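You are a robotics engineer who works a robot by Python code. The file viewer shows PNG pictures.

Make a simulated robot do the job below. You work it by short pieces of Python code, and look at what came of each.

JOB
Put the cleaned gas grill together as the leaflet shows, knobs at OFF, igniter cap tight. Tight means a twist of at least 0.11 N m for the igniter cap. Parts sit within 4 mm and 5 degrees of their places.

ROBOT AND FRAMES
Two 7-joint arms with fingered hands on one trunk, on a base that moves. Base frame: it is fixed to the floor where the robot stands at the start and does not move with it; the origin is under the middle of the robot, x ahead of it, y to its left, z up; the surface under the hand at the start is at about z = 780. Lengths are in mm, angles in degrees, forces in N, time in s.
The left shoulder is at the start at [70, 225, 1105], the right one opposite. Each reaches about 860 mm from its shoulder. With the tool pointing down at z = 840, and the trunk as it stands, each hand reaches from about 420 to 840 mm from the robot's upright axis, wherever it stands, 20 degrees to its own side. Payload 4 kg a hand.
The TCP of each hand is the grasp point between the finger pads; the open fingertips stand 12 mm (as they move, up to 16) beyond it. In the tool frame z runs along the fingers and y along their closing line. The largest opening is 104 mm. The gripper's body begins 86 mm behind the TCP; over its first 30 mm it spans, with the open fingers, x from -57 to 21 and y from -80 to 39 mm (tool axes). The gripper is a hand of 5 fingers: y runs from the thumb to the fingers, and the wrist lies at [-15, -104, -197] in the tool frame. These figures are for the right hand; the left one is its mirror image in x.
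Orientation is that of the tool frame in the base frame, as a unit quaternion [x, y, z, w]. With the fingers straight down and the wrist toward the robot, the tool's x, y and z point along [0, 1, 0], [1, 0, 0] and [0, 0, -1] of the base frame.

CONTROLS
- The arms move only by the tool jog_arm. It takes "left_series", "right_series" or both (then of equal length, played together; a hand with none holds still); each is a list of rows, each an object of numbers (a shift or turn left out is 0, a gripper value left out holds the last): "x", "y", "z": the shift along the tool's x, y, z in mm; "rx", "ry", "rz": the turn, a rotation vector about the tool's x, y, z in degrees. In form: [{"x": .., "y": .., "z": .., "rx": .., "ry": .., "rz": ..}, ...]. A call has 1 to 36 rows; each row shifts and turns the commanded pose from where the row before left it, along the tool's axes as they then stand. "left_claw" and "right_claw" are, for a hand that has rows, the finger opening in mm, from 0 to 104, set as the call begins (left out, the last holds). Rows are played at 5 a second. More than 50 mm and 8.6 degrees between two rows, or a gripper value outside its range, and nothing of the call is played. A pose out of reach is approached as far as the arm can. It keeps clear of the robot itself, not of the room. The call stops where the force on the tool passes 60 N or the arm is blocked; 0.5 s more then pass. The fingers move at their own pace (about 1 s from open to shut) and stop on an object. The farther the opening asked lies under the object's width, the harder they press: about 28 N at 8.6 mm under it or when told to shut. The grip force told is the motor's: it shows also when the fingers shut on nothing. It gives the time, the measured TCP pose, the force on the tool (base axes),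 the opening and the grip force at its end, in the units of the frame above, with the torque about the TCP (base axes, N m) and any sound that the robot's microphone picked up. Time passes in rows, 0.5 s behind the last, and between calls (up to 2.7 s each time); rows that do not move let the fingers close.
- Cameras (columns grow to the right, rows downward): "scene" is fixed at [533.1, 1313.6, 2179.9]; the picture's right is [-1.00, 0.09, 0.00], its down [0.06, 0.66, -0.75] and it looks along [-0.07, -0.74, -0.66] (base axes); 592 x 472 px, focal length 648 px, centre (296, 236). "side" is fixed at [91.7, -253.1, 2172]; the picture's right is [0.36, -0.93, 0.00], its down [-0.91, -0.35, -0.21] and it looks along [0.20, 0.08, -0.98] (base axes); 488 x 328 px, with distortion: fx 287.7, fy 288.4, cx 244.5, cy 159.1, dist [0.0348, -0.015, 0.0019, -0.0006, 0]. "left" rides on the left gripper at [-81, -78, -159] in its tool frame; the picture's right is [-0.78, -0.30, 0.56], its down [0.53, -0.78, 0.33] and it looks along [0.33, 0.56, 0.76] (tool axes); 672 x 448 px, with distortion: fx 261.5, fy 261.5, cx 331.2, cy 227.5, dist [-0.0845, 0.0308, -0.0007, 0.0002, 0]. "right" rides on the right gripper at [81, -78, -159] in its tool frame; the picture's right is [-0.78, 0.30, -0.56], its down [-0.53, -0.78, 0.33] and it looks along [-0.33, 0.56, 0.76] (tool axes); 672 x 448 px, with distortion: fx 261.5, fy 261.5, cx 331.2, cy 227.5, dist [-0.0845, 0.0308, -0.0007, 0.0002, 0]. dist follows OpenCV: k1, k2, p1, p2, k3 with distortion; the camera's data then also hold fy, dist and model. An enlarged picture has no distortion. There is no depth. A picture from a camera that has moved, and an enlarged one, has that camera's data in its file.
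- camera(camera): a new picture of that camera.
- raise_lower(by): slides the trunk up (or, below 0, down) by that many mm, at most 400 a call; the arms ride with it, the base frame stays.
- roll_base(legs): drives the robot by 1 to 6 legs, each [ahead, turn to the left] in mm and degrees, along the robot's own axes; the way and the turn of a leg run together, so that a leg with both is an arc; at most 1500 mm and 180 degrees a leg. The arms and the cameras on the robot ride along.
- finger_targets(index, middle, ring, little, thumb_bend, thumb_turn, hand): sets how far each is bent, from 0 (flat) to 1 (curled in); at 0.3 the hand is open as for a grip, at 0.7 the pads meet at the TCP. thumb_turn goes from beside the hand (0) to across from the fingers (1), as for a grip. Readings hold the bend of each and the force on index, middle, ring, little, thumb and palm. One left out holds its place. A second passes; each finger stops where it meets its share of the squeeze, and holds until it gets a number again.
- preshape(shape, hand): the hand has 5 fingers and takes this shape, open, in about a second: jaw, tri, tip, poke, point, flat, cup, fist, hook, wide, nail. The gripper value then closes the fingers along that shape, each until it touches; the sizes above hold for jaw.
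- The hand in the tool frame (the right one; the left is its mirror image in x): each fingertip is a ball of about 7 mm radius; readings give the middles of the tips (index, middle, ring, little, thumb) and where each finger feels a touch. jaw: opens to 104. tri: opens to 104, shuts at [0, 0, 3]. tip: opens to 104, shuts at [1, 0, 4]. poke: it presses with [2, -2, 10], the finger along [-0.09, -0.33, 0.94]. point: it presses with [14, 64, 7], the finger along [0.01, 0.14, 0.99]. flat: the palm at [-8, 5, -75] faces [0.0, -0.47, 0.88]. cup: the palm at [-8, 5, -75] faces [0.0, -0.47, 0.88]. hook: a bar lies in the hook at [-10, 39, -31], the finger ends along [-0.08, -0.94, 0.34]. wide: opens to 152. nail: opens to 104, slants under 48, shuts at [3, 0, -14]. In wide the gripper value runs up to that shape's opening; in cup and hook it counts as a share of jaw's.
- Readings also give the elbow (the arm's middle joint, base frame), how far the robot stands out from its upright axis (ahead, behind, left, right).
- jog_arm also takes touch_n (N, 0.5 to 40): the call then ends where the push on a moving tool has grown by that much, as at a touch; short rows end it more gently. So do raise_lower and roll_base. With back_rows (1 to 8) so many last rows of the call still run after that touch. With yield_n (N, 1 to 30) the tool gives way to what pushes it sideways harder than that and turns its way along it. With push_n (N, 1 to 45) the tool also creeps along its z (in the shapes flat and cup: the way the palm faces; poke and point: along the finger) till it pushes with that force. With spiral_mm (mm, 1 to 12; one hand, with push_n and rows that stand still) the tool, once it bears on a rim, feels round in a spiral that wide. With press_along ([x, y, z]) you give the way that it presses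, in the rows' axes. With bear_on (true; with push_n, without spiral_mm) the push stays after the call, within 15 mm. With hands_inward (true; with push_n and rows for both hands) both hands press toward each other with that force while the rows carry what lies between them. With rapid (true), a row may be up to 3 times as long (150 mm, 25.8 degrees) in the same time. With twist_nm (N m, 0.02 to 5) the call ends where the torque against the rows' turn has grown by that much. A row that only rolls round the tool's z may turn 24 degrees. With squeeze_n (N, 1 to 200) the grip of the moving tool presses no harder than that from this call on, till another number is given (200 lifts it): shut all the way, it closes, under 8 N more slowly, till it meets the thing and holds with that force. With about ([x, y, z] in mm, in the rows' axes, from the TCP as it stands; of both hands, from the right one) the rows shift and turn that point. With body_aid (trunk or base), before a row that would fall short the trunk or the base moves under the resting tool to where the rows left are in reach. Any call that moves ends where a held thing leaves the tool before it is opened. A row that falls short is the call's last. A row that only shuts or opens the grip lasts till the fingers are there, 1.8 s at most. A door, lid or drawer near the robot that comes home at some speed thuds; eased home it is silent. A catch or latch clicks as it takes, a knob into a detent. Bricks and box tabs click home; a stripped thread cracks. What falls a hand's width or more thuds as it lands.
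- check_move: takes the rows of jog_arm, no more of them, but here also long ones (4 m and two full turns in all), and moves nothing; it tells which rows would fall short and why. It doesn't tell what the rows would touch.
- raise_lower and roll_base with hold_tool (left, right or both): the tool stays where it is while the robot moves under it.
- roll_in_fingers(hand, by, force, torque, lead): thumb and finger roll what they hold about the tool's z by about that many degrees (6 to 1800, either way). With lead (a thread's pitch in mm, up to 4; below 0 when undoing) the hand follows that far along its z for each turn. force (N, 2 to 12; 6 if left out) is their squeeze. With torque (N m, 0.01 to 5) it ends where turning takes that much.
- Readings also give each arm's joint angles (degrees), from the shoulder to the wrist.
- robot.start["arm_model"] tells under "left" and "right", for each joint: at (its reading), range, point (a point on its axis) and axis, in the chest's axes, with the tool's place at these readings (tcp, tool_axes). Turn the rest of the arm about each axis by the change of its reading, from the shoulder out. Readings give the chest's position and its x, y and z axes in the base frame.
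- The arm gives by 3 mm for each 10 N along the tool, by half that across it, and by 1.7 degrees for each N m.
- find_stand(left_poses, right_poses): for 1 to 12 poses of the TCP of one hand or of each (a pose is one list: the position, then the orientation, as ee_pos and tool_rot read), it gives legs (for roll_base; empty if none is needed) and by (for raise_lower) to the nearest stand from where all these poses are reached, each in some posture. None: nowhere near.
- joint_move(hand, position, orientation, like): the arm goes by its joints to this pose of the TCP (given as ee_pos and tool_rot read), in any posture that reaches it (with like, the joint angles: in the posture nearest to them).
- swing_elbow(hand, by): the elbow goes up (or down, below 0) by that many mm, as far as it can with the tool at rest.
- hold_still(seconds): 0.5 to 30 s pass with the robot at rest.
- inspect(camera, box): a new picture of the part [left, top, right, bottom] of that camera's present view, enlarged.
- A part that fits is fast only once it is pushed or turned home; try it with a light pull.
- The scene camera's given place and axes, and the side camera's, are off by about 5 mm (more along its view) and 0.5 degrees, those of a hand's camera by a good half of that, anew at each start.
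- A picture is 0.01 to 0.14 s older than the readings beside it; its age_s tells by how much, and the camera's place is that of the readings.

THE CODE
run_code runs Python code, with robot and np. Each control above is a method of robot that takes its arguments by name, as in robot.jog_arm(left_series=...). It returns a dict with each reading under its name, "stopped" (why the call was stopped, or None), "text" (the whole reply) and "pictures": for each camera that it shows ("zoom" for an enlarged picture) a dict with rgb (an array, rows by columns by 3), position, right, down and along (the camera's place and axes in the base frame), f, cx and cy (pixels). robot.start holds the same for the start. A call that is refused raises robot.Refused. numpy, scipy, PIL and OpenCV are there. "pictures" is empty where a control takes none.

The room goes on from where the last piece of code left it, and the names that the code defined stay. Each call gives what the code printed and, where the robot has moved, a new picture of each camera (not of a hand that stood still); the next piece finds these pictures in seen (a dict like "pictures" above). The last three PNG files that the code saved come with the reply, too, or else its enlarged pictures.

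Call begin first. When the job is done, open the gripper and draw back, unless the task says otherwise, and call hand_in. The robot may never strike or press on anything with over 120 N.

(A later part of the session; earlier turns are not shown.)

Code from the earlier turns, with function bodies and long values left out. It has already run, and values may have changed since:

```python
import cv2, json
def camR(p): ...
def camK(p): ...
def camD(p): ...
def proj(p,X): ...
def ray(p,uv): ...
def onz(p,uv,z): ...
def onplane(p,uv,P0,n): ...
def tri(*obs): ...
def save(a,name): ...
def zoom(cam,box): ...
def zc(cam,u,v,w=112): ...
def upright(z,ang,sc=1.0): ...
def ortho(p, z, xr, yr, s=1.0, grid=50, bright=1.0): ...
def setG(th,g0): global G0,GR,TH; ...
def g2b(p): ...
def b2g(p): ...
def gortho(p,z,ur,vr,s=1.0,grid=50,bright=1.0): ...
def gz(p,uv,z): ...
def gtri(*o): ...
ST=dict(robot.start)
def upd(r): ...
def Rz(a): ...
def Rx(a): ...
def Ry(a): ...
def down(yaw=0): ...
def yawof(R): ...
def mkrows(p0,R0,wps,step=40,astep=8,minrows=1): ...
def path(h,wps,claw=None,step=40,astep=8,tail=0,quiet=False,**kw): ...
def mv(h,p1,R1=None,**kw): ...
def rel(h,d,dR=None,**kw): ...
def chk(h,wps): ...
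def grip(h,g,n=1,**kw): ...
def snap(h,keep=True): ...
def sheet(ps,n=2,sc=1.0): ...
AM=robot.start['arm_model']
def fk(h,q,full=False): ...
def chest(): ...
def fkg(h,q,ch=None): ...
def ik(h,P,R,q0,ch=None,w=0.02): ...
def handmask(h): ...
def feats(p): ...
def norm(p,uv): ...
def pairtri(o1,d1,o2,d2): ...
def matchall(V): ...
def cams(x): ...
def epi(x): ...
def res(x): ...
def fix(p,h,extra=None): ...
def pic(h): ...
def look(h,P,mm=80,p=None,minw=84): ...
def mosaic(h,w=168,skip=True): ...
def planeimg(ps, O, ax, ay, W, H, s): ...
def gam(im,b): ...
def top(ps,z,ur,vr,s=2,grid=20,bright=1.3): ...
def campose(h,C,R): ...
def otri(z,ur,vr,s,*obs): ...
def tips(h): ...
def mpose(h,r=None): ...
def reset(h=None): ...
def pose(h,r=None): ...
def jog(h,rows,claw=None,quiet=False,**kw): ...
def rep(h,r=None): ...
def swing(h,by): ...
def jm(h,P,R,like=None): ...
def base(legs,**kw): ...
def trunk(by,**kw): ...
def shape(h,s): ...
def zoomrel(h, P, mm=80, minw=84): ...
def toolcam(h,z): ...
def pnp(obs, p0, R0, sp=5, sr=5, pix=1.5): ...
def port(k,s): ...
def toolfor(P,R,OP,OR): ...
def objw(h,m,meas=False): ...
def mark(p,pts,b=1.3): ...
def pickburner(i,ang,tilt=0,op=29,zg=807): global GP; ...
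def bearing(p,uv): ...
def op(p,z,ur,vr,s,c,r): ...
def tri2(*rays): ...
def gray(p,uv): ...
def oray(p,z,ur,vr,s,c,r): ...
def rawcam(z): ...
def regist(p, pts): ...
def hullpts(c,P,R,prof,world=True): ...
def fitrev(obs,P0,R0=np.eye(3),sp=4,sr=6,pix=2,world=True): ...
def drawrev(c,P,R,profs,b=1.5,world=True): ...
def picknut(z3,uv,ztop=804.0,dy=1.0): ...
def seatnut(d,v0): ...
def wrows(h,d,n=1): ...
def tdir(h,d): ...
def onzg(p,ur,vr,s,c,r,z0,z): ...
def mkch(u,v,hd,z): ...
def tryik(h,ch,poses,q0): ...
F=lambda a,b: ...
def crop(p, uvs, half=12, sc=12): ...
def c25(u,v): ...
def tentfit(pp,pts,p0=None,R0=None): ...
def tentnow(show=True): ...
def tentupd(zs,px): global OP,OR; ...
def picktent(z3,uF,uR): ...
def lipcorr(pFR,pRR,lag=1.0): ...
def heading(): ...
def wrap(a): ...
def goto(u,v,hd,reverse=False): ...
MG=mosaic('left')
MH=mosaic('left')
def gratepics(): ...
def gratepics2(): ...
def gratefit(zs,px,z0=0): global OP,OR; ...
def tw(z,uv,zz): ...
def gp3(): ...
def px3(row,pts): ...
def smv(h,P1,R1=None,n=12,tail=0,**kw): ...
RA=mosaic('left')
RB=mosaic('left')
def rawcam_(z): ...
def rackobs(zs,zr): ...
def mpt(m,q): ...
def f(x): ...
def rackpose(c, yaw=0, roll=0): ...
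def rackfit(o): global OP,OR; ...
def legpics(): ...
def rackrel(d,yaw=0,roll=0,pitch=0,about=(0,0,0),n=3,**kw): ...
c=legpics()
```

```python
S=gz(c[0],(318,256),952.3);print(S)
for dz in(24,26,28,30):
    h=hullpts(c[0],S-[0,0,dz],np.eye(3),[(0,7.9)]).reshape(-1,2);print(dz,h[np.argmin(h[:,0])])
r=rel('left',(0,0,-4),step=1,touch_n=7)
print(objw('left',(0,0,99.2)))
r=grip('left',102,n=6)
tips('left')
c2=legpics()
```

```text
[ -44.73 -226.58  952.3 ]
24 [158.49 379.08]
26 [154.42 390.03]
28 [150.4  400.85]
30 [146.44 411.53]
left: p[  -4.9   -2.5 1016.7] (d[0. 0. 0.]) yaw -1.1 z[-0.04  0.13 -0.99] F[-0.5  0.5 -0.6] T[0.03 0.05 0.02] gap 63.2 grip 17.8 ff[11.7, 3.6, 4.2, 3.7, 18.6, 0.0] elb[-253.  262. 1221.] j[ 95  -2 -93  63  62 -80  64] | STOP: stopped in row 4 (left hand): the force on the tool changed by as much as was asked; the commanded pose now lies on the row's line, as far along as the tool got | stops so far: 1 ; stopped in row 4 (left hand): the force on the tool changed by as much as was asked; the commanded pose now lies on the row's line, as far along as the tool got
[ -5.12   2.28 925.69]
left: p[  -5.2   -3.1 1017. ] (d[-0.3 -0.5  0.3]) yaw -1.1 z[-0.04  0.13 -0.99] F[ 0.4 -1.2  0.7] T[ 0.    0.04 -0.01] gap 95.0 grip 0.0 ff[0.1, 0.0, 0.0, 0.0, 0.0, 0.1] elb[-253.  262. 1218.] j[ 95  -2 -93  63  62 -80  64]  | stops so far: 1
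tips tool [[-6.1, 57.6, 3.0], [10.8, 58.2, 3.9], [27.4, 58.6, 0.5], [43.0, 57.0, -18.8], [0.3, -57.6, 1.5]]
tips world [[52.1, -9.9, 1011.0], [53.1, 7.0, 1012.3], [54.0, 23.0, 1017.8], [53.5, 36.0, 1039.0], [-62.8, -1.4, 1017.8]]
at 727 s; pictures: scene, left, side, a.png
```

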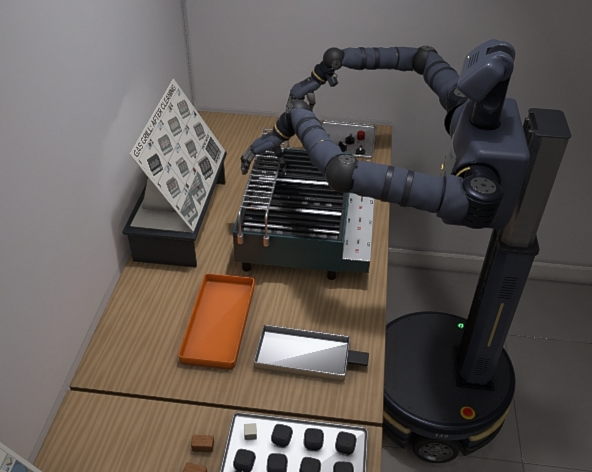

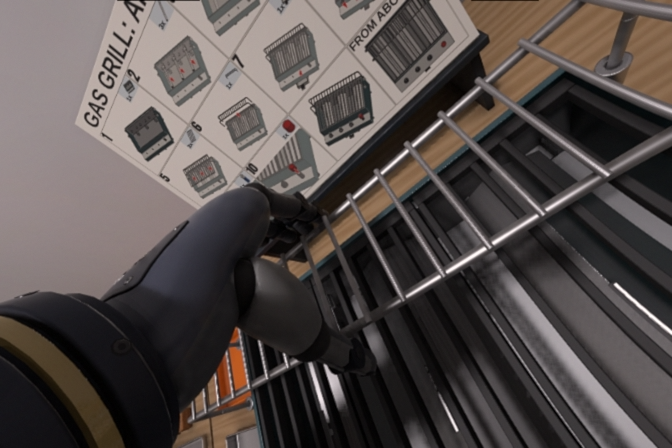

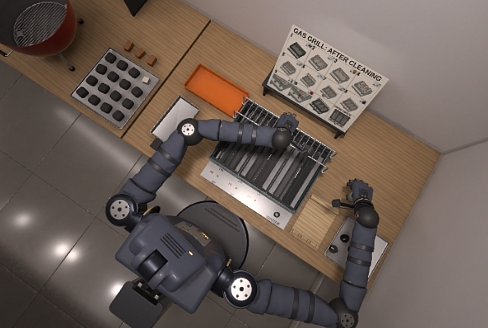

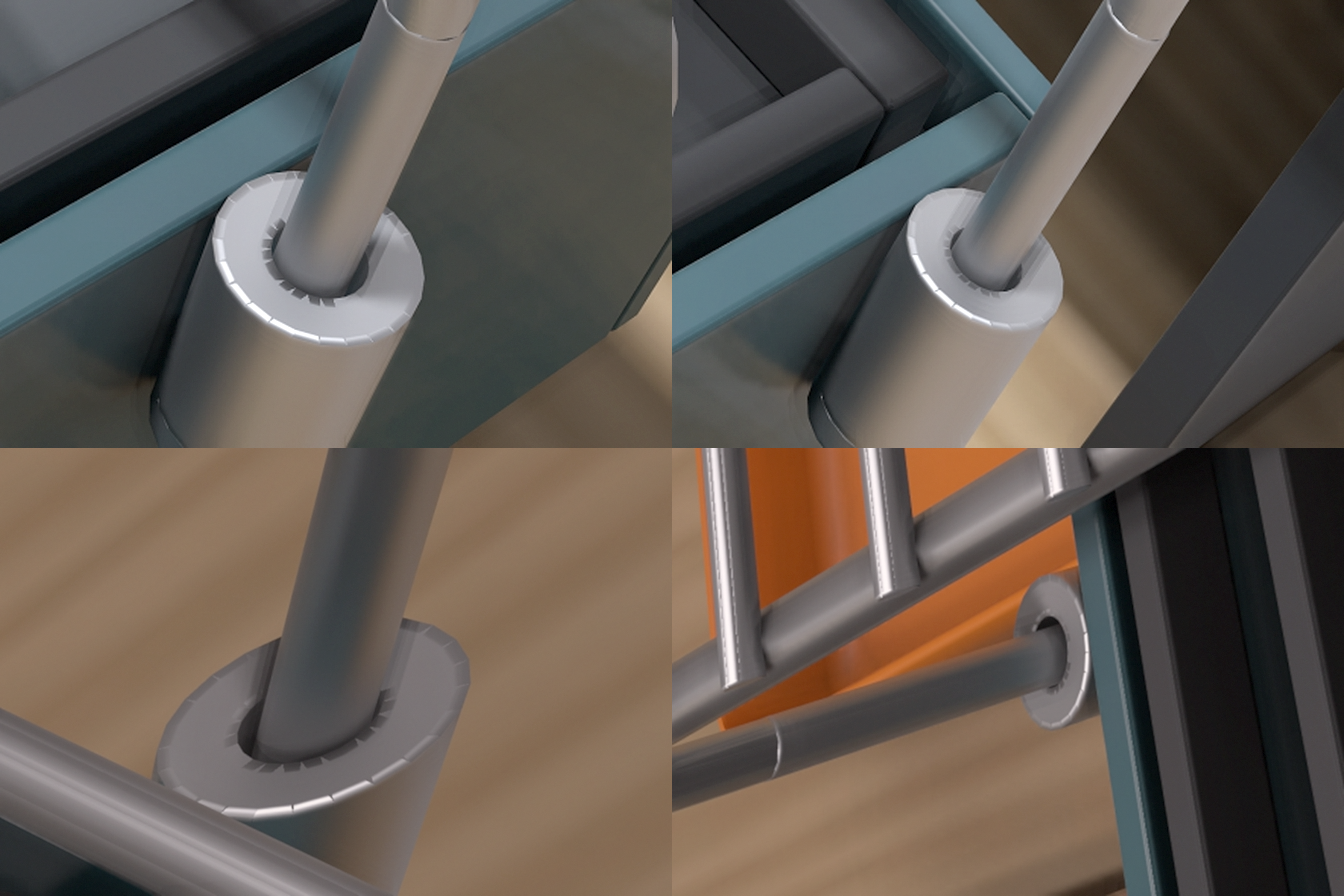

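```python
r=rel('left',(0,0,60),step=10,touch_n=4)
if not r['stopped']:
    r=mv('left',(-200,200,1100),down(0),step=35)
    r=mv('right',(-220,-350,1100),down(15),step=35)
print(ST['text'][:3000])
O=np.array([323,226,1174.]);ay=np.array([160-323,0,922-1174.]);L=np.linalg.norm(ay);ay/=L
ML=mosaic('left')
im=planeimg(ML,O+ay*115+np.array([0,-240,0]),(0,-1,0),ay,212,180,6);save(gam(im,1.2),'a.png')
```

```text
left: p[  -5.5   -2.9 1076.6] (d[-0.5  0.4 -0.7]) yaw -1.1 z[-0.04  0.13 -0.99] F[0.8 0.5 0. ] T[ 0.01 -0.01 -0.01] gap 95.0 grip 0.1 ff[0.1, 0.0, 0.0, 0.0, 0.1, 0.0] elb[-256.  259. 1246.] j[100  -2 -89  61  64 -85  60]  | stops so far: 1
left: p[-199.7  199.5 1099.5] (d[ 0.3 -0.4 -0.4]) yaw -0.2 z[ 0. -0. -1.] F[ 0.3  0.3 -0.5] T[ 0.   -0.01  0.01] gap 95.0 grip 0.1 ff[0.1, 0.1, 0.0, 0.1, 0.0, 0.0] elb[-345.  518. 1236.] j[102  47 -79 130  72 -95  81]  | stops so far: 1
right: p[-219.4 -350.1 1099.6] (d[ 0.7 -0.1 -0.5]) yaw 15.0 z[ 0. -0. -1.] F[-0.2 -0.1  0.5] T[-0.05 -0.   -0.01] gap 19.6 grip 0.0 ff[0.0, 0.0, 0.0, 0.0, 0.1, 0.1] elb[-592. -491. 1192.] j[ 85  96 -64 117  95 -72   8]  | stops so far: 1
t: 737.2
left_ee_pos: [334.7, -45.6, 1099.0]
left_tool_rot: [0.78, 0.626, 0.0, 0.003]
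left_ft_force: [-0.4, 0.2, -0.6]
left_wrist_torque: [0.0, 0.01, 0.04]
left_finger_gap: 95.0
left_grip_force: 0.0
left_shape: jaw
left_bend: [0.32, 0.31, 0.3, 0.3, 0.35, 0.97]
left_finger forces: [0.0, 0.1, 0.1, 0.0, 0.0, 0.0]
left_fingertips: [[-6.1, 57.6, 3.0], [10.8, 58.2, 3.9], [27.4, 58.6, 0.5], [43.0, 57.0, -18.8], [0.3, -57.6, 1.5]]
left_joint angles: [101.7, 46.6, -78.7, 130.2, 71.8, -94.9, 80.9]
left_elbow: [259.3, 297.3, 1236.2]
right_ee_pos: [199.9, -578.3, 1099.1]
right_tool_rot: [0.69, 0.724, 0.0, 0.002]
right_ft_force: [-0.2, -0.1, 0.5]
right_wrist_torque: [-0.05, 0.01, -0.01]
right_finger_gap: 19.6
right_grip_force: 0.0
right_shape: tri
right_bend: [0.61, 0.61, 0.95, 0.97, 0.62, 1.0]
right_finger forces: [0.0, 0.0, 0.0, 0.0, 0.1, 0.1]
right_fingertips: [[8.5, 18.1, 4.4], [-9.5, 17.8, 4.9], [-24.8, -6.9, -56.7], [-36.0, -9.4, -62.1], [-0.3, -18.9, 3.1]]
right_joint angles: [84.7, 95.8, -63.5, 117.1, 95.2, -71.7, 8.1]
right_elbow: [-194.6, -637.5, 1192.5]
right joints allow a turn about the tool's z of: [70.0, -100.0]
trunk travel left (down, up): [-678.0, 262.0]
robot x, y, heading: [-132.9, -79.3, -11.9]
stands out: [527.0, 270.0, 520.0, 620.0]
chest position: [-133.2, -81.6, 1184.3]
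chest axes: [[0.9776, -0.2103, -0.0007], [0.2103, 0.9776, 0.0002], [0.0006, -0.0003, 1.0]]
stops so far: 1
at 746 s; pictures: scene, right, left, side, a.png
```

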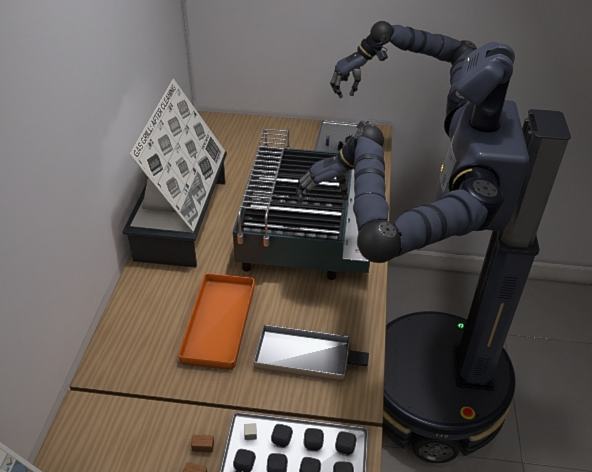

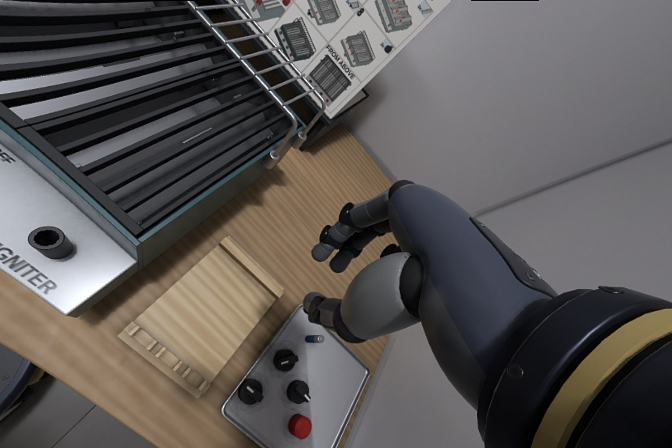

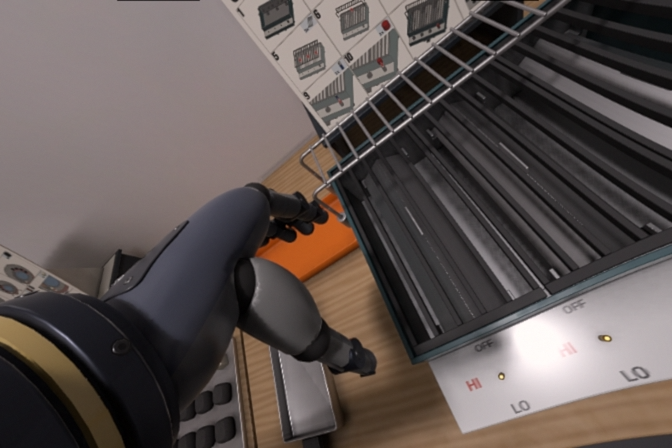

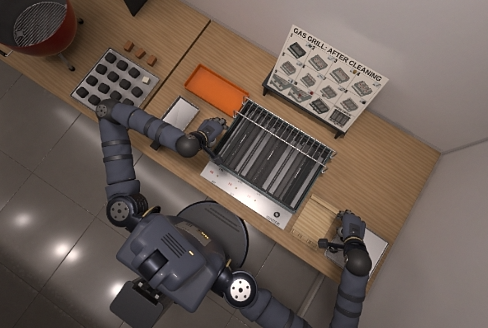

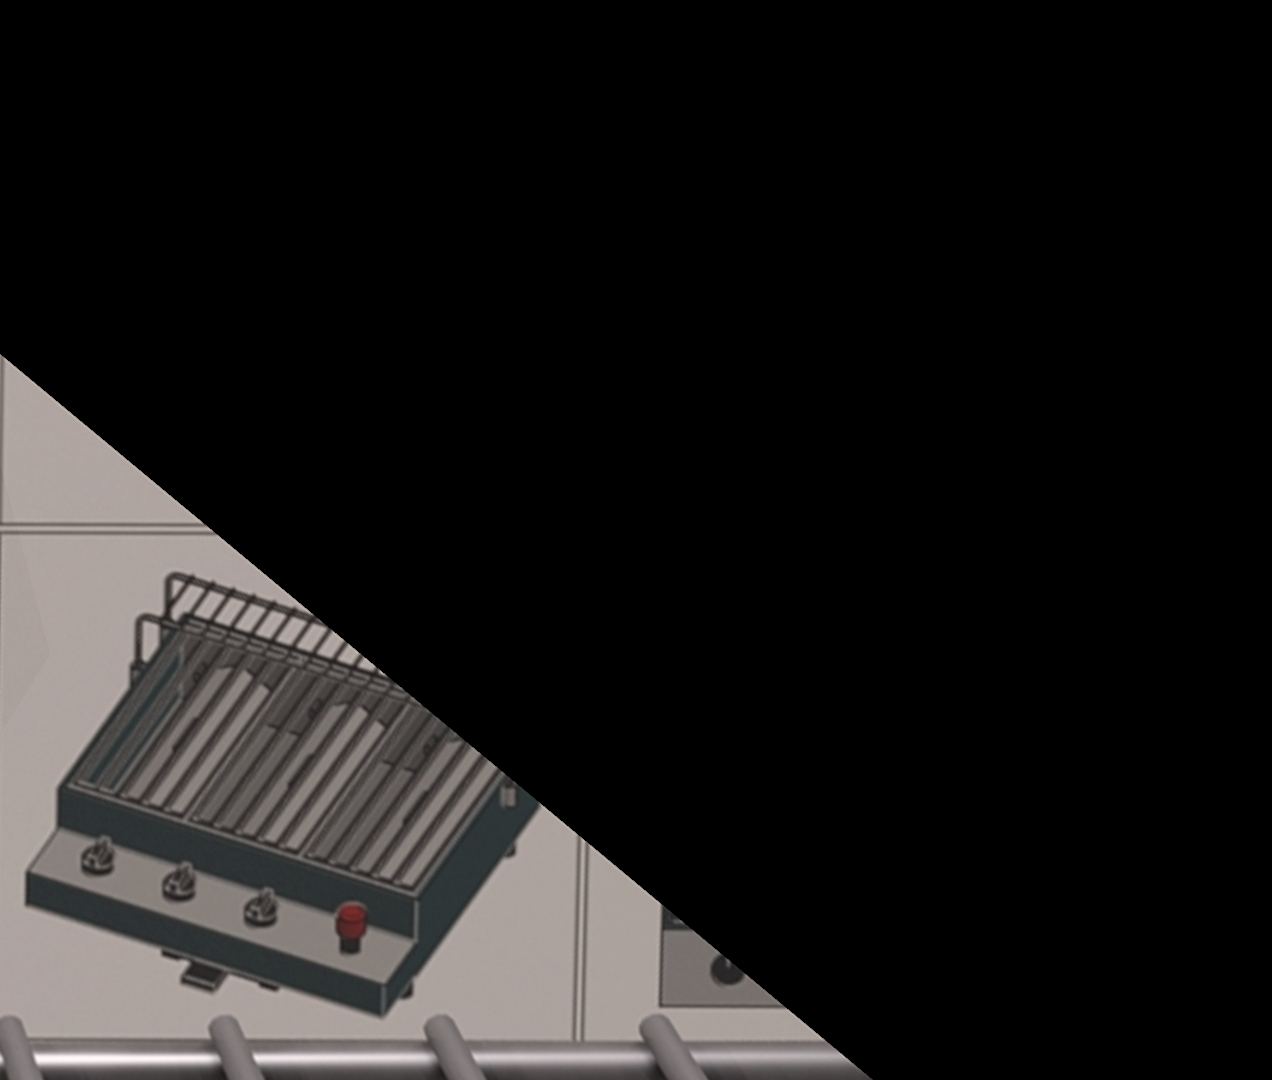

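```python
r=base([[-280,0]])
Rr=Ry(-45)@down(0);print(Rr.round(2))
Pt=campose('right',(-615,-60,835),Rr);print(Pt)
print(pose('right')[0])
W=[((-500,-300,950),Ry(-25)@down(10)),(Pt+[-30,0,0],Rr),(Pt,Rr)]
tryik('right',None,W,ST['right_joint angles'])
r=chk('right',W)
```

```text
chest [-931.   66. 1185.] heading 0.0 None
[[ 0.    0.71  0.71]
 [ 1.    0.    0.  ]
 [ 0.    0.71 -0.71]]
[-447.42 -141.    777.72]
[-499.53 -350.13 1099.2 ]
(-500, -300, 950)  [ 114.  110. -132.  137.   26.  -31.   47.] err 0.1 elb [-947. -474. 1133.]
[-477.42 -141.    777.72]  [ 15.  53. -76. 114. 118.  67. -68.] err 0.0 elb [-801. -412.  981.]
[-447.42 -141.    777.72]  [ 19.  52. -76. 111. 121.  65. -68.] err 0.0 elb [-784. -407.  980.]
every row is in reach
right fingertips at the last pose, as now bent (base frame): [[37.0, -321.0, 787.0], [34.0, -339.0, 787.0], [-29.0, -342.0, 812.0], [-37.0, -351.0, 815.0], [9.0, -324.0, 762.0]]
at 752 s; pictures: scene, right, left, side
```

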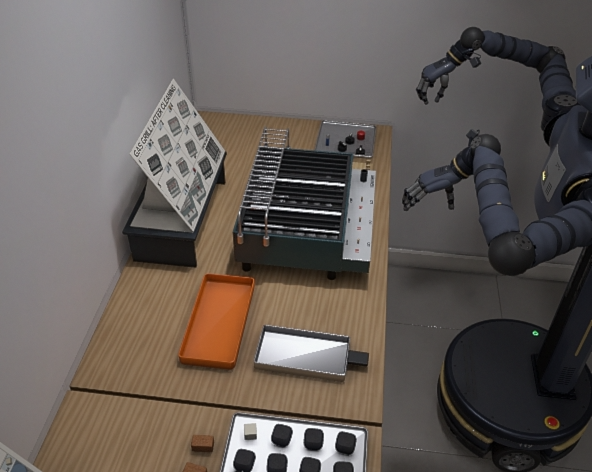

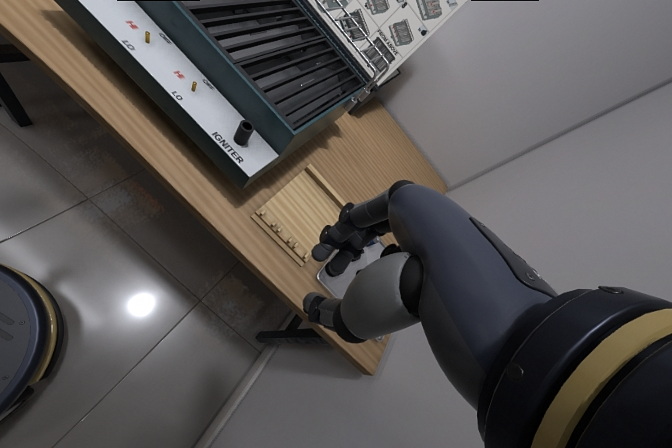

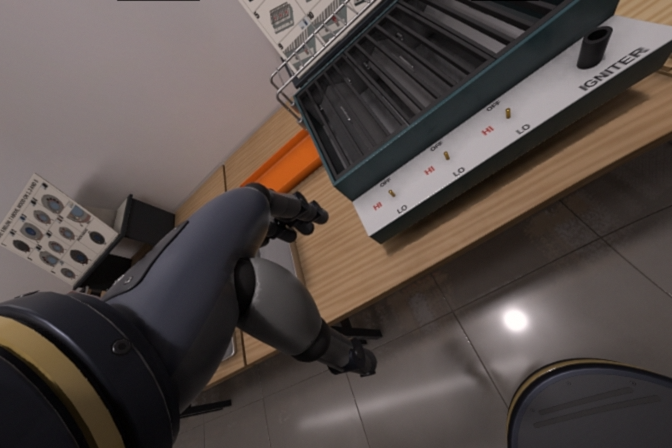

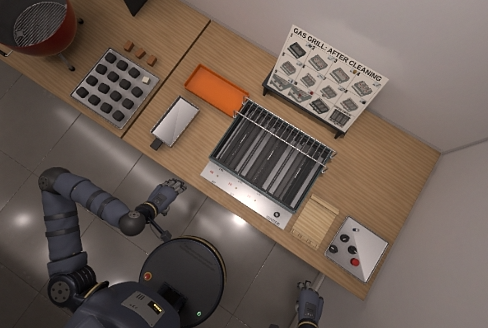

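```python
r=path('right',[((-500,-300,950),down(5)),((-490,-200,820),Ry(-20)@down(0)),(Pt+[-30,0,0],Rr)],step=30,astep=5)
if not r['stopped']: r=mv('right',Pt,Rr,step=10,touch_n=5,tail=1)
pR=pic('right')
UA=mosaic('right',112)
def front(ps,u,vr,zr,s=4,grid=10,bright=2.0):
    im=np.ascontiguousarray(gam(planeimg(ps,(u,vr[1],zr[1]),(0,-1,0),(0,0,-1),vr[1]-vr[0],zr[1]-zr[0],s),bright))
    if grid:
        ov=im.copy();zs_=np.arange(np.ceil(zr[0]/grid)*grid,zr[1],grid);vs=np.arange(np.ceil(vr[0]/grid)*grid,vr[1],grid)
        for x in zs_: r=int((zr[1]-x)*s);cv2.line(ov,(0,r),(im.shape[1],r),(0,255,0),1)
        for y in vs: c=int((vr[1]-y)*s);cv2.line(ov,(c,0),(c,im.shape[0]),(0,255,0),1)
        im=cv2.addWeighted(ov,0.2,im,0.8,0)
        for x in zs_: cv2.putText(im,str(int(x)),(0,int((zr[1]-x)*s)-2),0,0.36,(255,255,0),1)
        for y in vs: cv2.putText(im,str(int(y)),(int((vr[1]-y)*s)+2,10),0,0.36,(255,255,0),1)
    return im
save(front(UA,-343,(-120,120),(760,870),5.5),'a.png')
```

```text
right: p[-478.  -141.   777.6] (d[-0.2 -0.  -0.1]) yaw 0.2 z[ 0.7  -0.   -0.71] F[ 1.1 -0.2  0.7] T[-0.02 -0.02  0.02] gap 19.6 grip 0.1 ff[0.0, 0.1, 0.1, 0.0, 0.0, 0.0] elb[-743. -415. 1008.] j[ 34  54 -99 115 -57 -78 118]  | stops so far: 1
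right: p[-447.7 -141.1  777.7] (d[-0.4 -0.1 -0. ]) yaw -0.0 z[ 0.71  0.   -0.71] F[ 0.  -0.1  0.1] T[ 0.   -0.01  0.02] gap 19.6 grip 0.0 ff[0.1, 0.1, 0.0, 0.1, 0.0, 0.0] elb[-737. -408. 1005.] j[ 36  53 -97 111 -55 -74 118]  | stops so far: 1
at 778 s; pictures: scene, right, side, a.png
```

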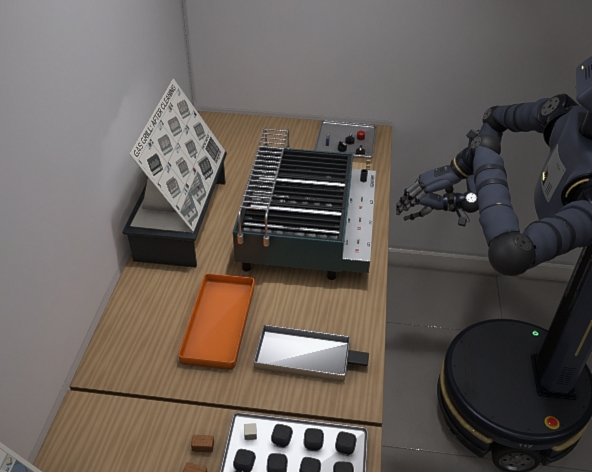

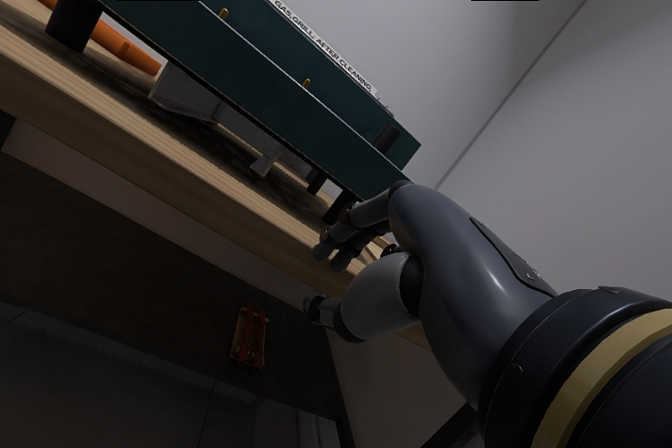

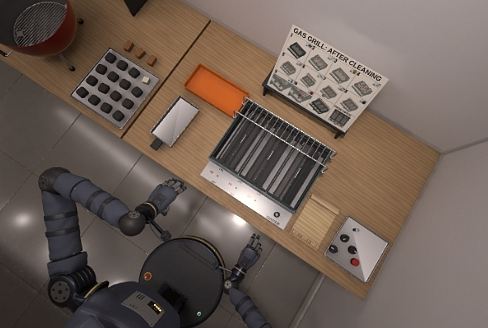

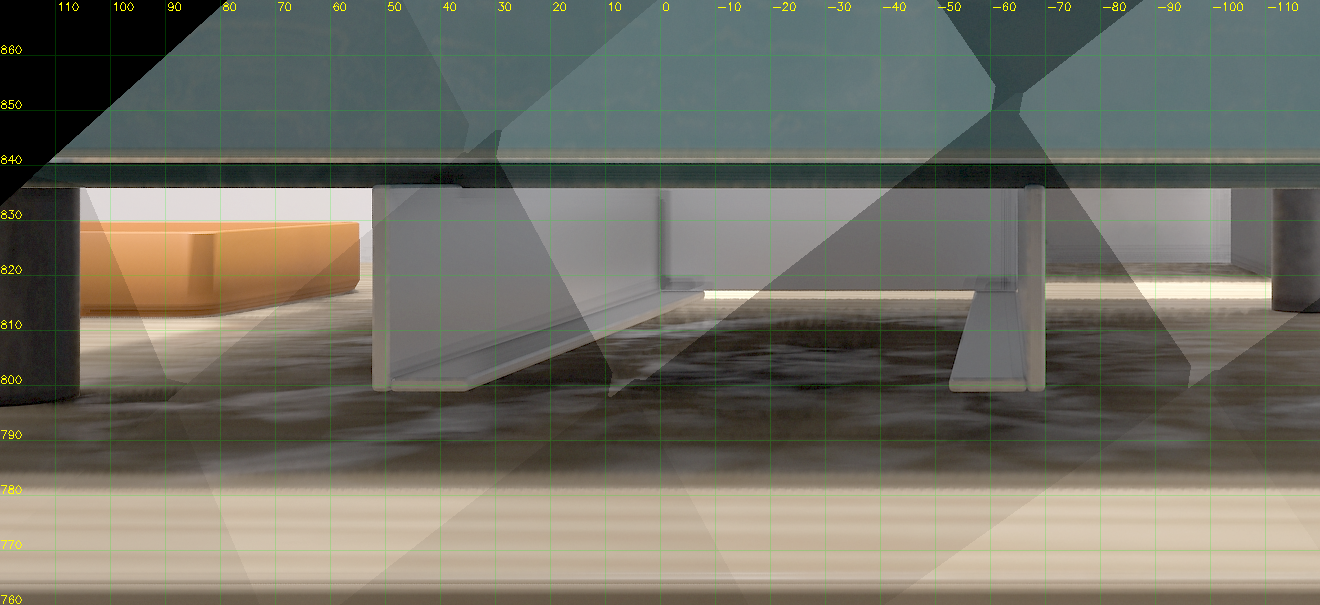

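```python
r=mv('right',Pt+[0,130,0],Rr,step=25,touch_n=5,tail=1)
UB=mosaic('right',112)
save(np.vstack([front(UA,-343,(-120,120),(780,850),5.5),front(UB,-343,(-120,120),(780,850),5.5)]),'a.png')
```

```text
right: p[-447.2  -10.6  777.2] (d[ 0.4  0.6 -0.7]) yaw -0.1 z[ 0.71  0.   -0.71] F[-0.7 -0.2 -0.7] T[ 0.02  0.01 -0.01] gap 19.6 grip 0.0 ff[0.1, 0.1, 0.0, 0.0, 0.0, 0.0] elb[-692. -315.  944.] j[ 36  32 -96 106 -50 -84 106]  | stops so far: 1
at 803 s; pictures: scene, right, side, a.png
```

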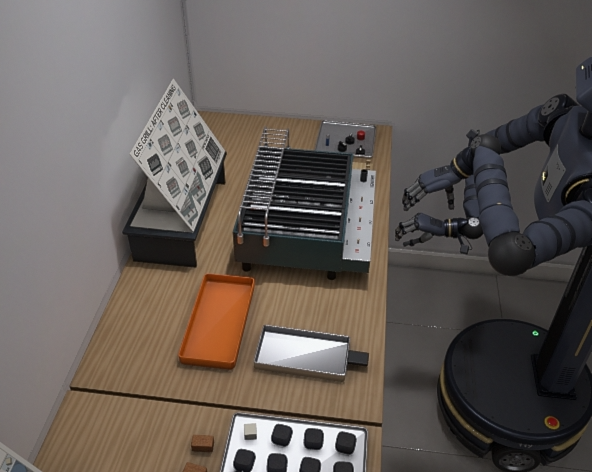

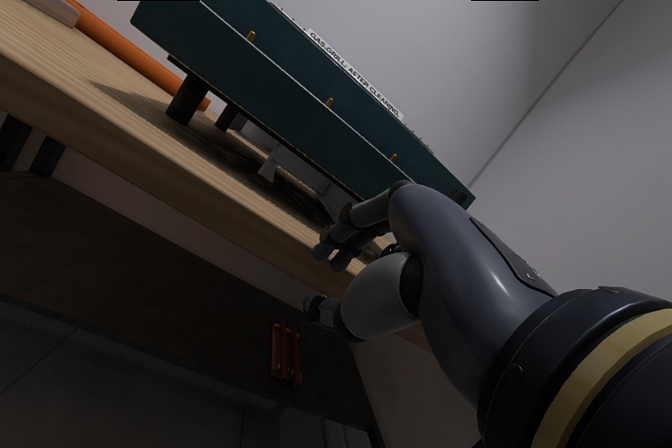

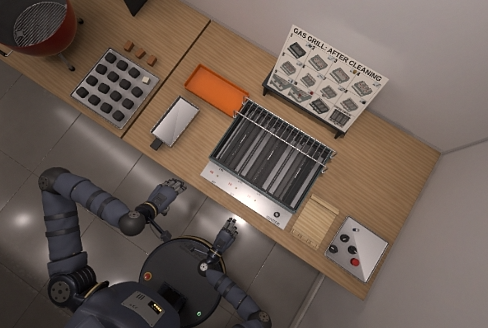

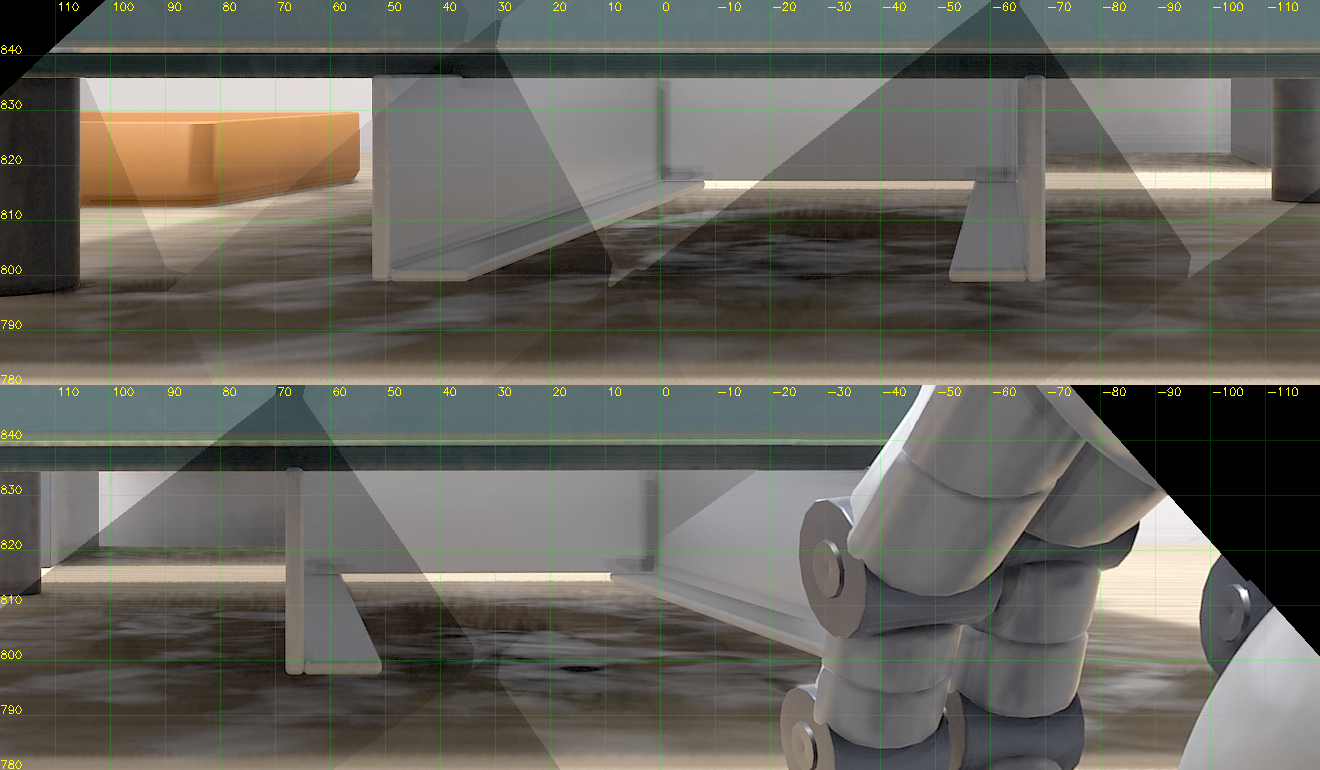

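```python
def ftri(u,vr,zr,s,*obs):
    A=np.zeros((3,3));b=np.zeros(3);rs=[]
    for p,(c,r) in obs:
        p=p[0] if isinstance(p,list) else p
        o=b2g(p['position']);d=np.array([u,vr[1]-c/s,zr[1]-r/s])-o;d/=np.linalg.norm(d)
        M=np.eye(3)-np.outer(d,d);A+=M;b+=M@o;rs.append((o,M))
    X=np.linalg.solve(A,b);return X.round(1),[round(float(np.linalg.norm(M@(X-o))),1) for o,M in rs]
a_=(-343,(-120,120),(780,850),5.5)
for nm,a,b in [('L wall inner bottom',(390,280),(304,674)),('L flange inner top',(467,269),(381,660)),('L wall top',(381,75),(295,468)),('rear L corner',(662,181),(303,573)),('rear R corner',(1017,181),(657,572)),('rear L flange inner',(704,181),(341,573))]:
    print(nm,ftri(*a_,(UA,a),(UB,(b[0],b[1]-385))))
oA=b2g(UA[0]['position']);print(oA,b2g(UB[0]['position']))
def fat(o,px,u): 
    d=np.array([-343,120-px[0]/5.5,850-px[1]/5.5])-o;return (o+d*(u-o[0])/d[0]).round(1)
print(fat(oA,(1027,269),-305),fat(oA,(950,269),-305),fat(oA,(390,269),-305))
save(np.hstack([top(MG,808,(-380,-40),(410,580),3,20,1.2),top(MH,808,(-380,-40),(410,580),3,20,1.2)]),'a.png')
save(np.hstack([top(RA,808,(-380,-40),(410,580),3,20,1.2),top(RB,808,(-380,-40),(410,580),3,20,1.2)]),'b.png')
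```

```text
L wall inner bottom (array([-306.4,   64.4,  793.1]), [0.8, 0.8])
L flange inner top (array([-306.3,   48.5,  795.6]), [0.5, 0.5])
L wall top (array([-306.3,   66.3,  835.5]), [0.7, 0.7])
rear L corner (array([-73.7,  62.7, 796.3]), [0.6, 0.6])
rear R corner (array([-73.2, -66.1, 796.5]), [0.4, 0.4])
rear L flange inner (array([-67.7,  48.7, 795.9]), [0.6, 0.6])
[-613.69  -63.75  837.39] [-612.61   67.11  835.89]
[-305.   -67.1  796. ] [-305.   -51.2  796. ] [-305.    64.9  796. ]
at 803 s; pictures: a.png, b.png
```

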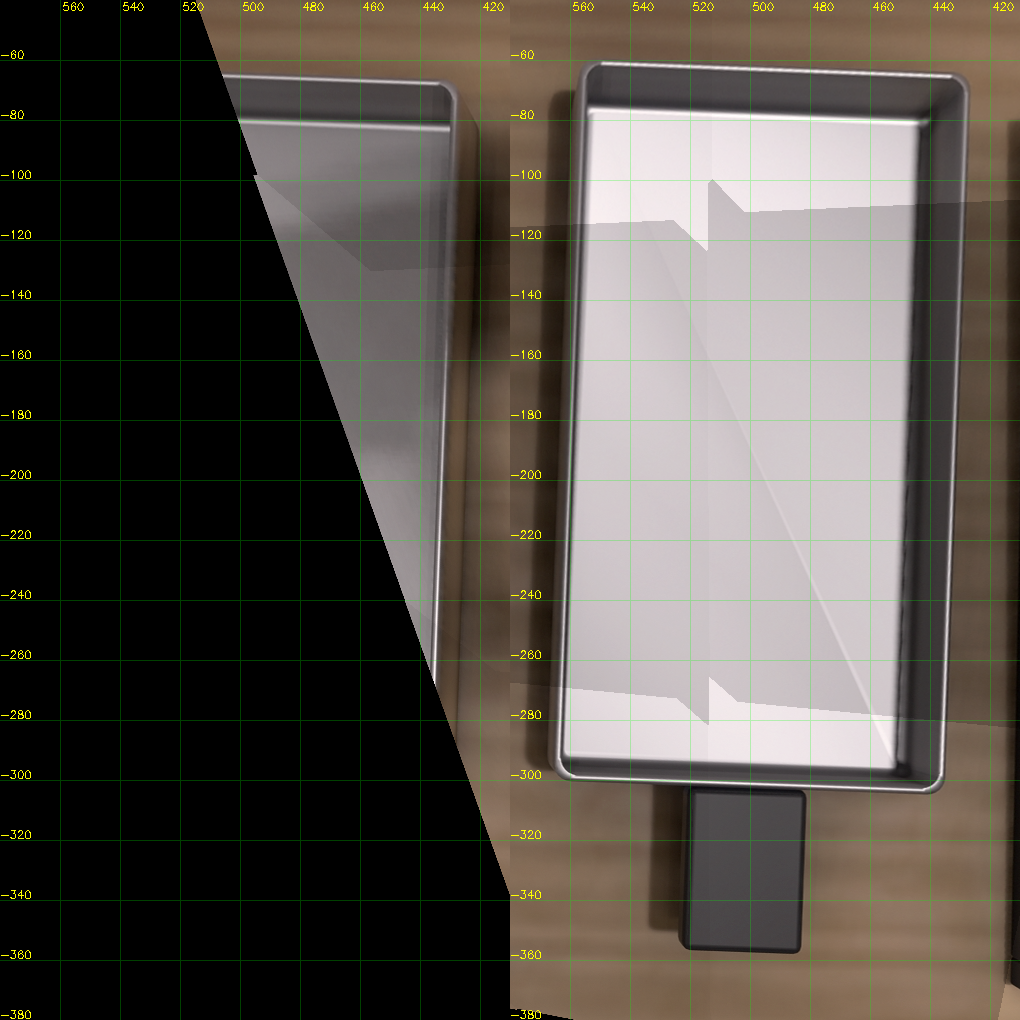

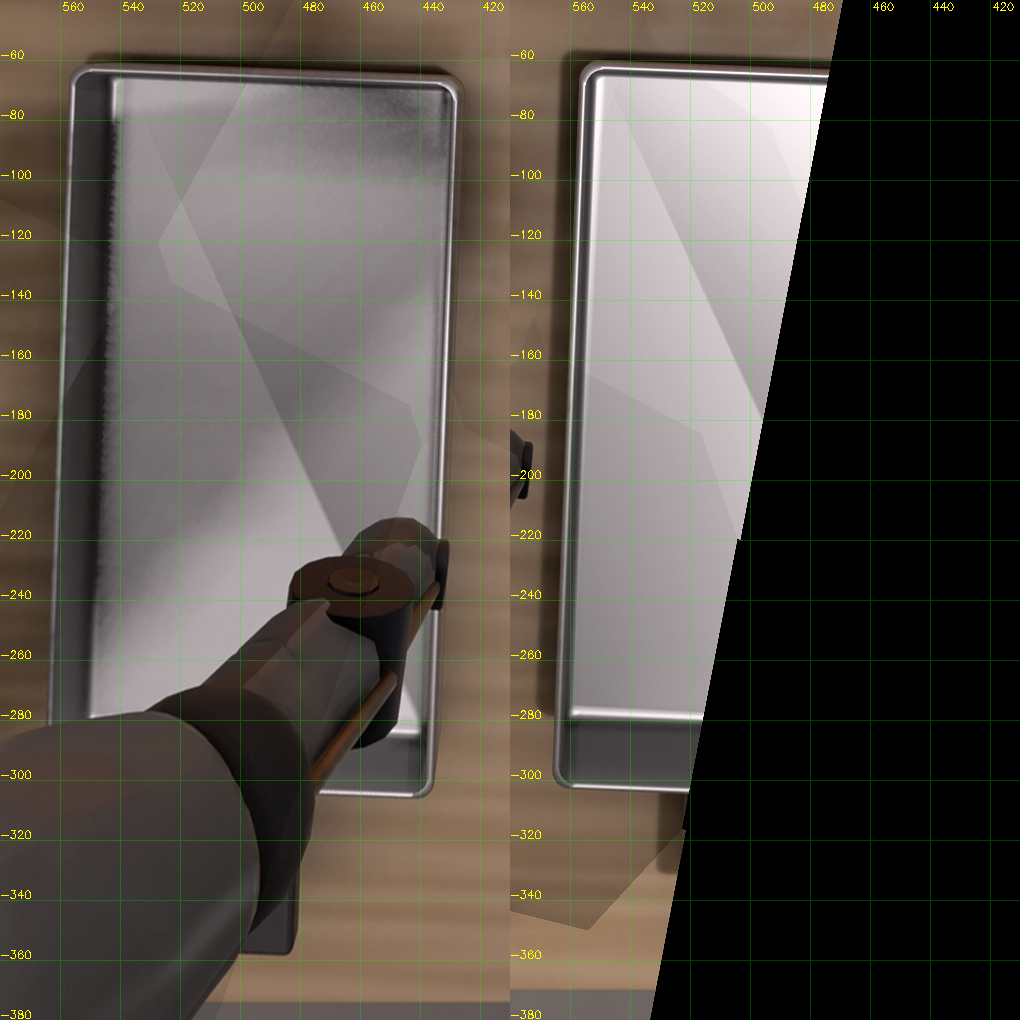

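```python
pR=pic('right')
c=[look('right',(-310,470,800),110,pR),zoom('scene',[320,335,380,385])]
save(gam(sheet(c),1.4),'a.png')
print(np.array(AM['left']['range']).round(0).tolist())
q0=[62,68,-88,102,112,-51,-74]
for bv in(66,150,240):
  for bu in(-640,-700):
    print(bu,bv);tryik('left',mkch(bu,bv,0,1185),[((-210,498,805),-91.7),((-210,498,900),-91.7)],q0)
  print('insert');tryik('left',mkch(-850,bv,0,1185),[((-500,0,820),-90),((-404,0,820),-90)],q0)
```

```text
[[-66.0, 170.0], [-23.0, 147.0], [-147.0, 147.0], [2.0, 144.0], [-164.0, 164.0], [-115.0, 115.0], [-172.0, 172.0]]
-640 66
(-210, 498, 805) -91.7 [  60.   74.  -84.   78.  127.  -69. -103.] err 0.0 elb [-474.  603. 1131.]
(-210, 498, 900) -91.7 [ 69.  80. -81.  85. 125. -78. -94.] err 0.0 elb [-496.  612. 1160.]
-700 66
(-210, 498, 805) -91.7 [  62.   63.  -82.   63.  125.  -75. -105.] err 0.0 elb [-482.  577. 1111.]
(-210, 498, 900) -91.7 [ 72.  69. -81.  71. 124. -83. -95.] err 0.0 elb [-499.  592. 1146.]
insert
(-500, 0, 820) -90 [ 54.  25. -83. 113.  60. -57.  -6.] err 0.0 elb [-530.  412. 1005.]
(-404, 0, 820) -90 [ 67.  22. -90.  94.  81. -48. -22.] err 0.0 elb [-491.  394. 1062.]
-640 150
(-210, 498, 805) -91.7 [ 61.  72. -86.  91. 121. -60. -90.] err 0.0 elb [-464.  683. 1128.]
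(-210, 498, 900) -91.7 [ 70.  77. -82.  98. 121. -70. -81.] err 0.0 elb [-483.  693. 1156.]
-700 150
(-210, 498, 805) -91.7 [ 63.  63. -84.  77. 122. -66. -92.] err 0.0 elb [-478.  659. 1110.]
(-210, 498, 900) -91.7 [ 73.  67. -82.  84. 121. -74. -83.] err 0.0 elb [-491.  672. 1144.]
insert
(-500, 0, 820) -90 [ 55.  10. -84. 102.  57. -59.  -2.] err 0.0 elb [-511.  413.  997.]
(-404, 0, 820) -90 [ 68.   8. -91.  83.  79. -48. -17.] err 0.0 elb [-475.  400. 1060.]
-640 240
(-210, 498, 805) -91.7 [ 63.  66. -88. 100. 113. -53. -74.] err 0.0 elb [-435.  759. 1116.]
(-210, 498, 900) -91.7 [ 72.  71. -84. 107. 115. -62. -66.] err 0.0 elb [-448.  770. 1147.]
-700 240
(-210, 498, 805) -91.7 [ 65.  58. -86.  86. 116. -58. -78.] err 0.0 elb [-455.  733. 1104.]
(-210, 498, 900) -91.7 [ 74.  62. -84.  94. 117. -66. -69.] err 0.0 elb [-463.  747. 1139.]
insert
(-500, 0, 820) -90 [ 58.  -5. -87.  86.  58. -56.  -0.] err 0.0 elb [-503.  415. 1012.]
(-404, 0, 820) -90 [ 70.  -8. -95.  66.  84. -45. -18.] err 0.0 elb [-476.  397. 1074.]
at 806 s; pictures: a.png
```

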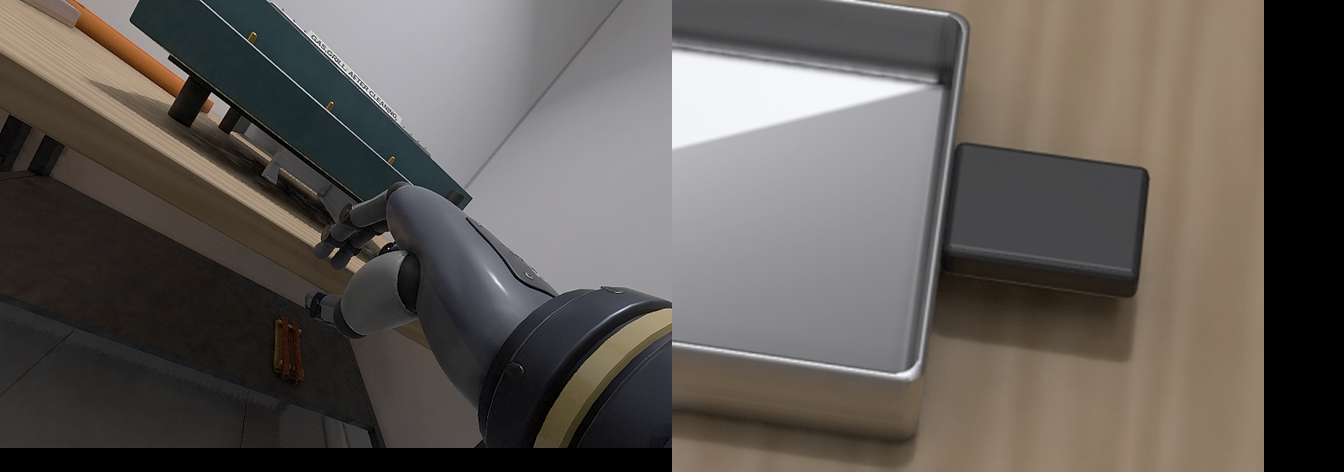

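```python
r=path('right',[((-480,-140,800),Rr),((-520,-280,1060),Rr)],step=35)
if not r['stopped']:
    r=mv('left',(-470,400,1060),down(-91.7),step=30)
    r=shape('left','wide');tips('left')
    r=base([[255,0]])
    print(pose('left')[0],pose('right')[0])
    r=mv('left',(-205,498,880),down(-91.7),step=30,tail=1)
    TA=mosaic('left')
    save(top(TA,810,(-380,-40),(410,580),3,20,1.2),'a.png')
```

```text
right: p[-501.6 -218.9  945.7] (d[0. 0. 0.]) yaw 0.0 z[ 0.71 -0.   -0.71] F[ 0.4 -0.8 -0.5] T[-0.01 -0.01 -0.02] gap 19.6 grip 0.0 ff[0.0, 0.0, 0.0, 0.1, 0.1, 0.0] elb[-828. -484. 1149.] j[ 41  86 -92 144 -47 -67 113]  | right hand out of reach, approached as far as the arm can: row 10 (row 10: joint 4 at its end (1 is at the shoulder); short by 31.0 mm and 0.0 degrees) ; stops so far: 1
left: p[-469.5  399.7 1060.1] (d[ 0.4 -0.2  0.1]) yaw -91.9 z[ 0.  0. -1.] F[0.2 0.4 0.6] T[-0.04 -0.03  0.06] gap 95.0 grip 0.0 ff[0.0, 0.0, 0.0, 0.0, 0.0, 0.0] elb[-740.  600. 1181.] j[ 83  72 -69  94 123 -90 -66]  | stops so far: 1
left: p[-469.5  399.7 1060.1] (d[ 0.3 -0.7  0.4]) yaw -91.9 z[ 0.  0. -1.] F[-0.3  0.6 -0.1] T[-0.01  0.02  0.01] gap 150.6 grip 0.0 ff[0.0, 0.0, 0.0, 0.0, 0.0, 0.1] elb[-736.  598. 1178.] j[ 83  71 -69  94 123 -90 -65]  | stops so far: 1
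tips tool [[-6.0, 81.0, -13.9], [11.1, 82.2, -11.4], [26.7, 78.4, -12.6], [44.9, 73.8, -33.8], [0.0, -82.9, -14.9]]
tips world [[-478.1, 318.9, 1074.0], [-461.1, 317.2, 1071.5], [-445.3, 320.4, 1072.7], [-427.0, 324.4, 1093.9], [-466.8, 482.5, 1075.0]]
chest [-682.   66. 1189.] heading -0.0 None
[-220.16  399.05 1061.6 ] [-261.08 -219.52  947.6 ]
left: p[-202.4  498.3  879.8] (d[ 1.7  0.2 -0.1]) yaw -91.7 z[-0. -0. -1.] F[-0.   0.2  0.4] T[ 0.03  0.02 -0.03] gap 151.5 grip 0.0 ff[0.0, 0.0, 0.1, 0.0, 0.0, 0.1] elb[-484.  595. 1137.] j[ 65  70 -75  72 122 -82 -96]  | stops so far: 1
at 825 s; pictures: scene, right, left, side, a.png
```

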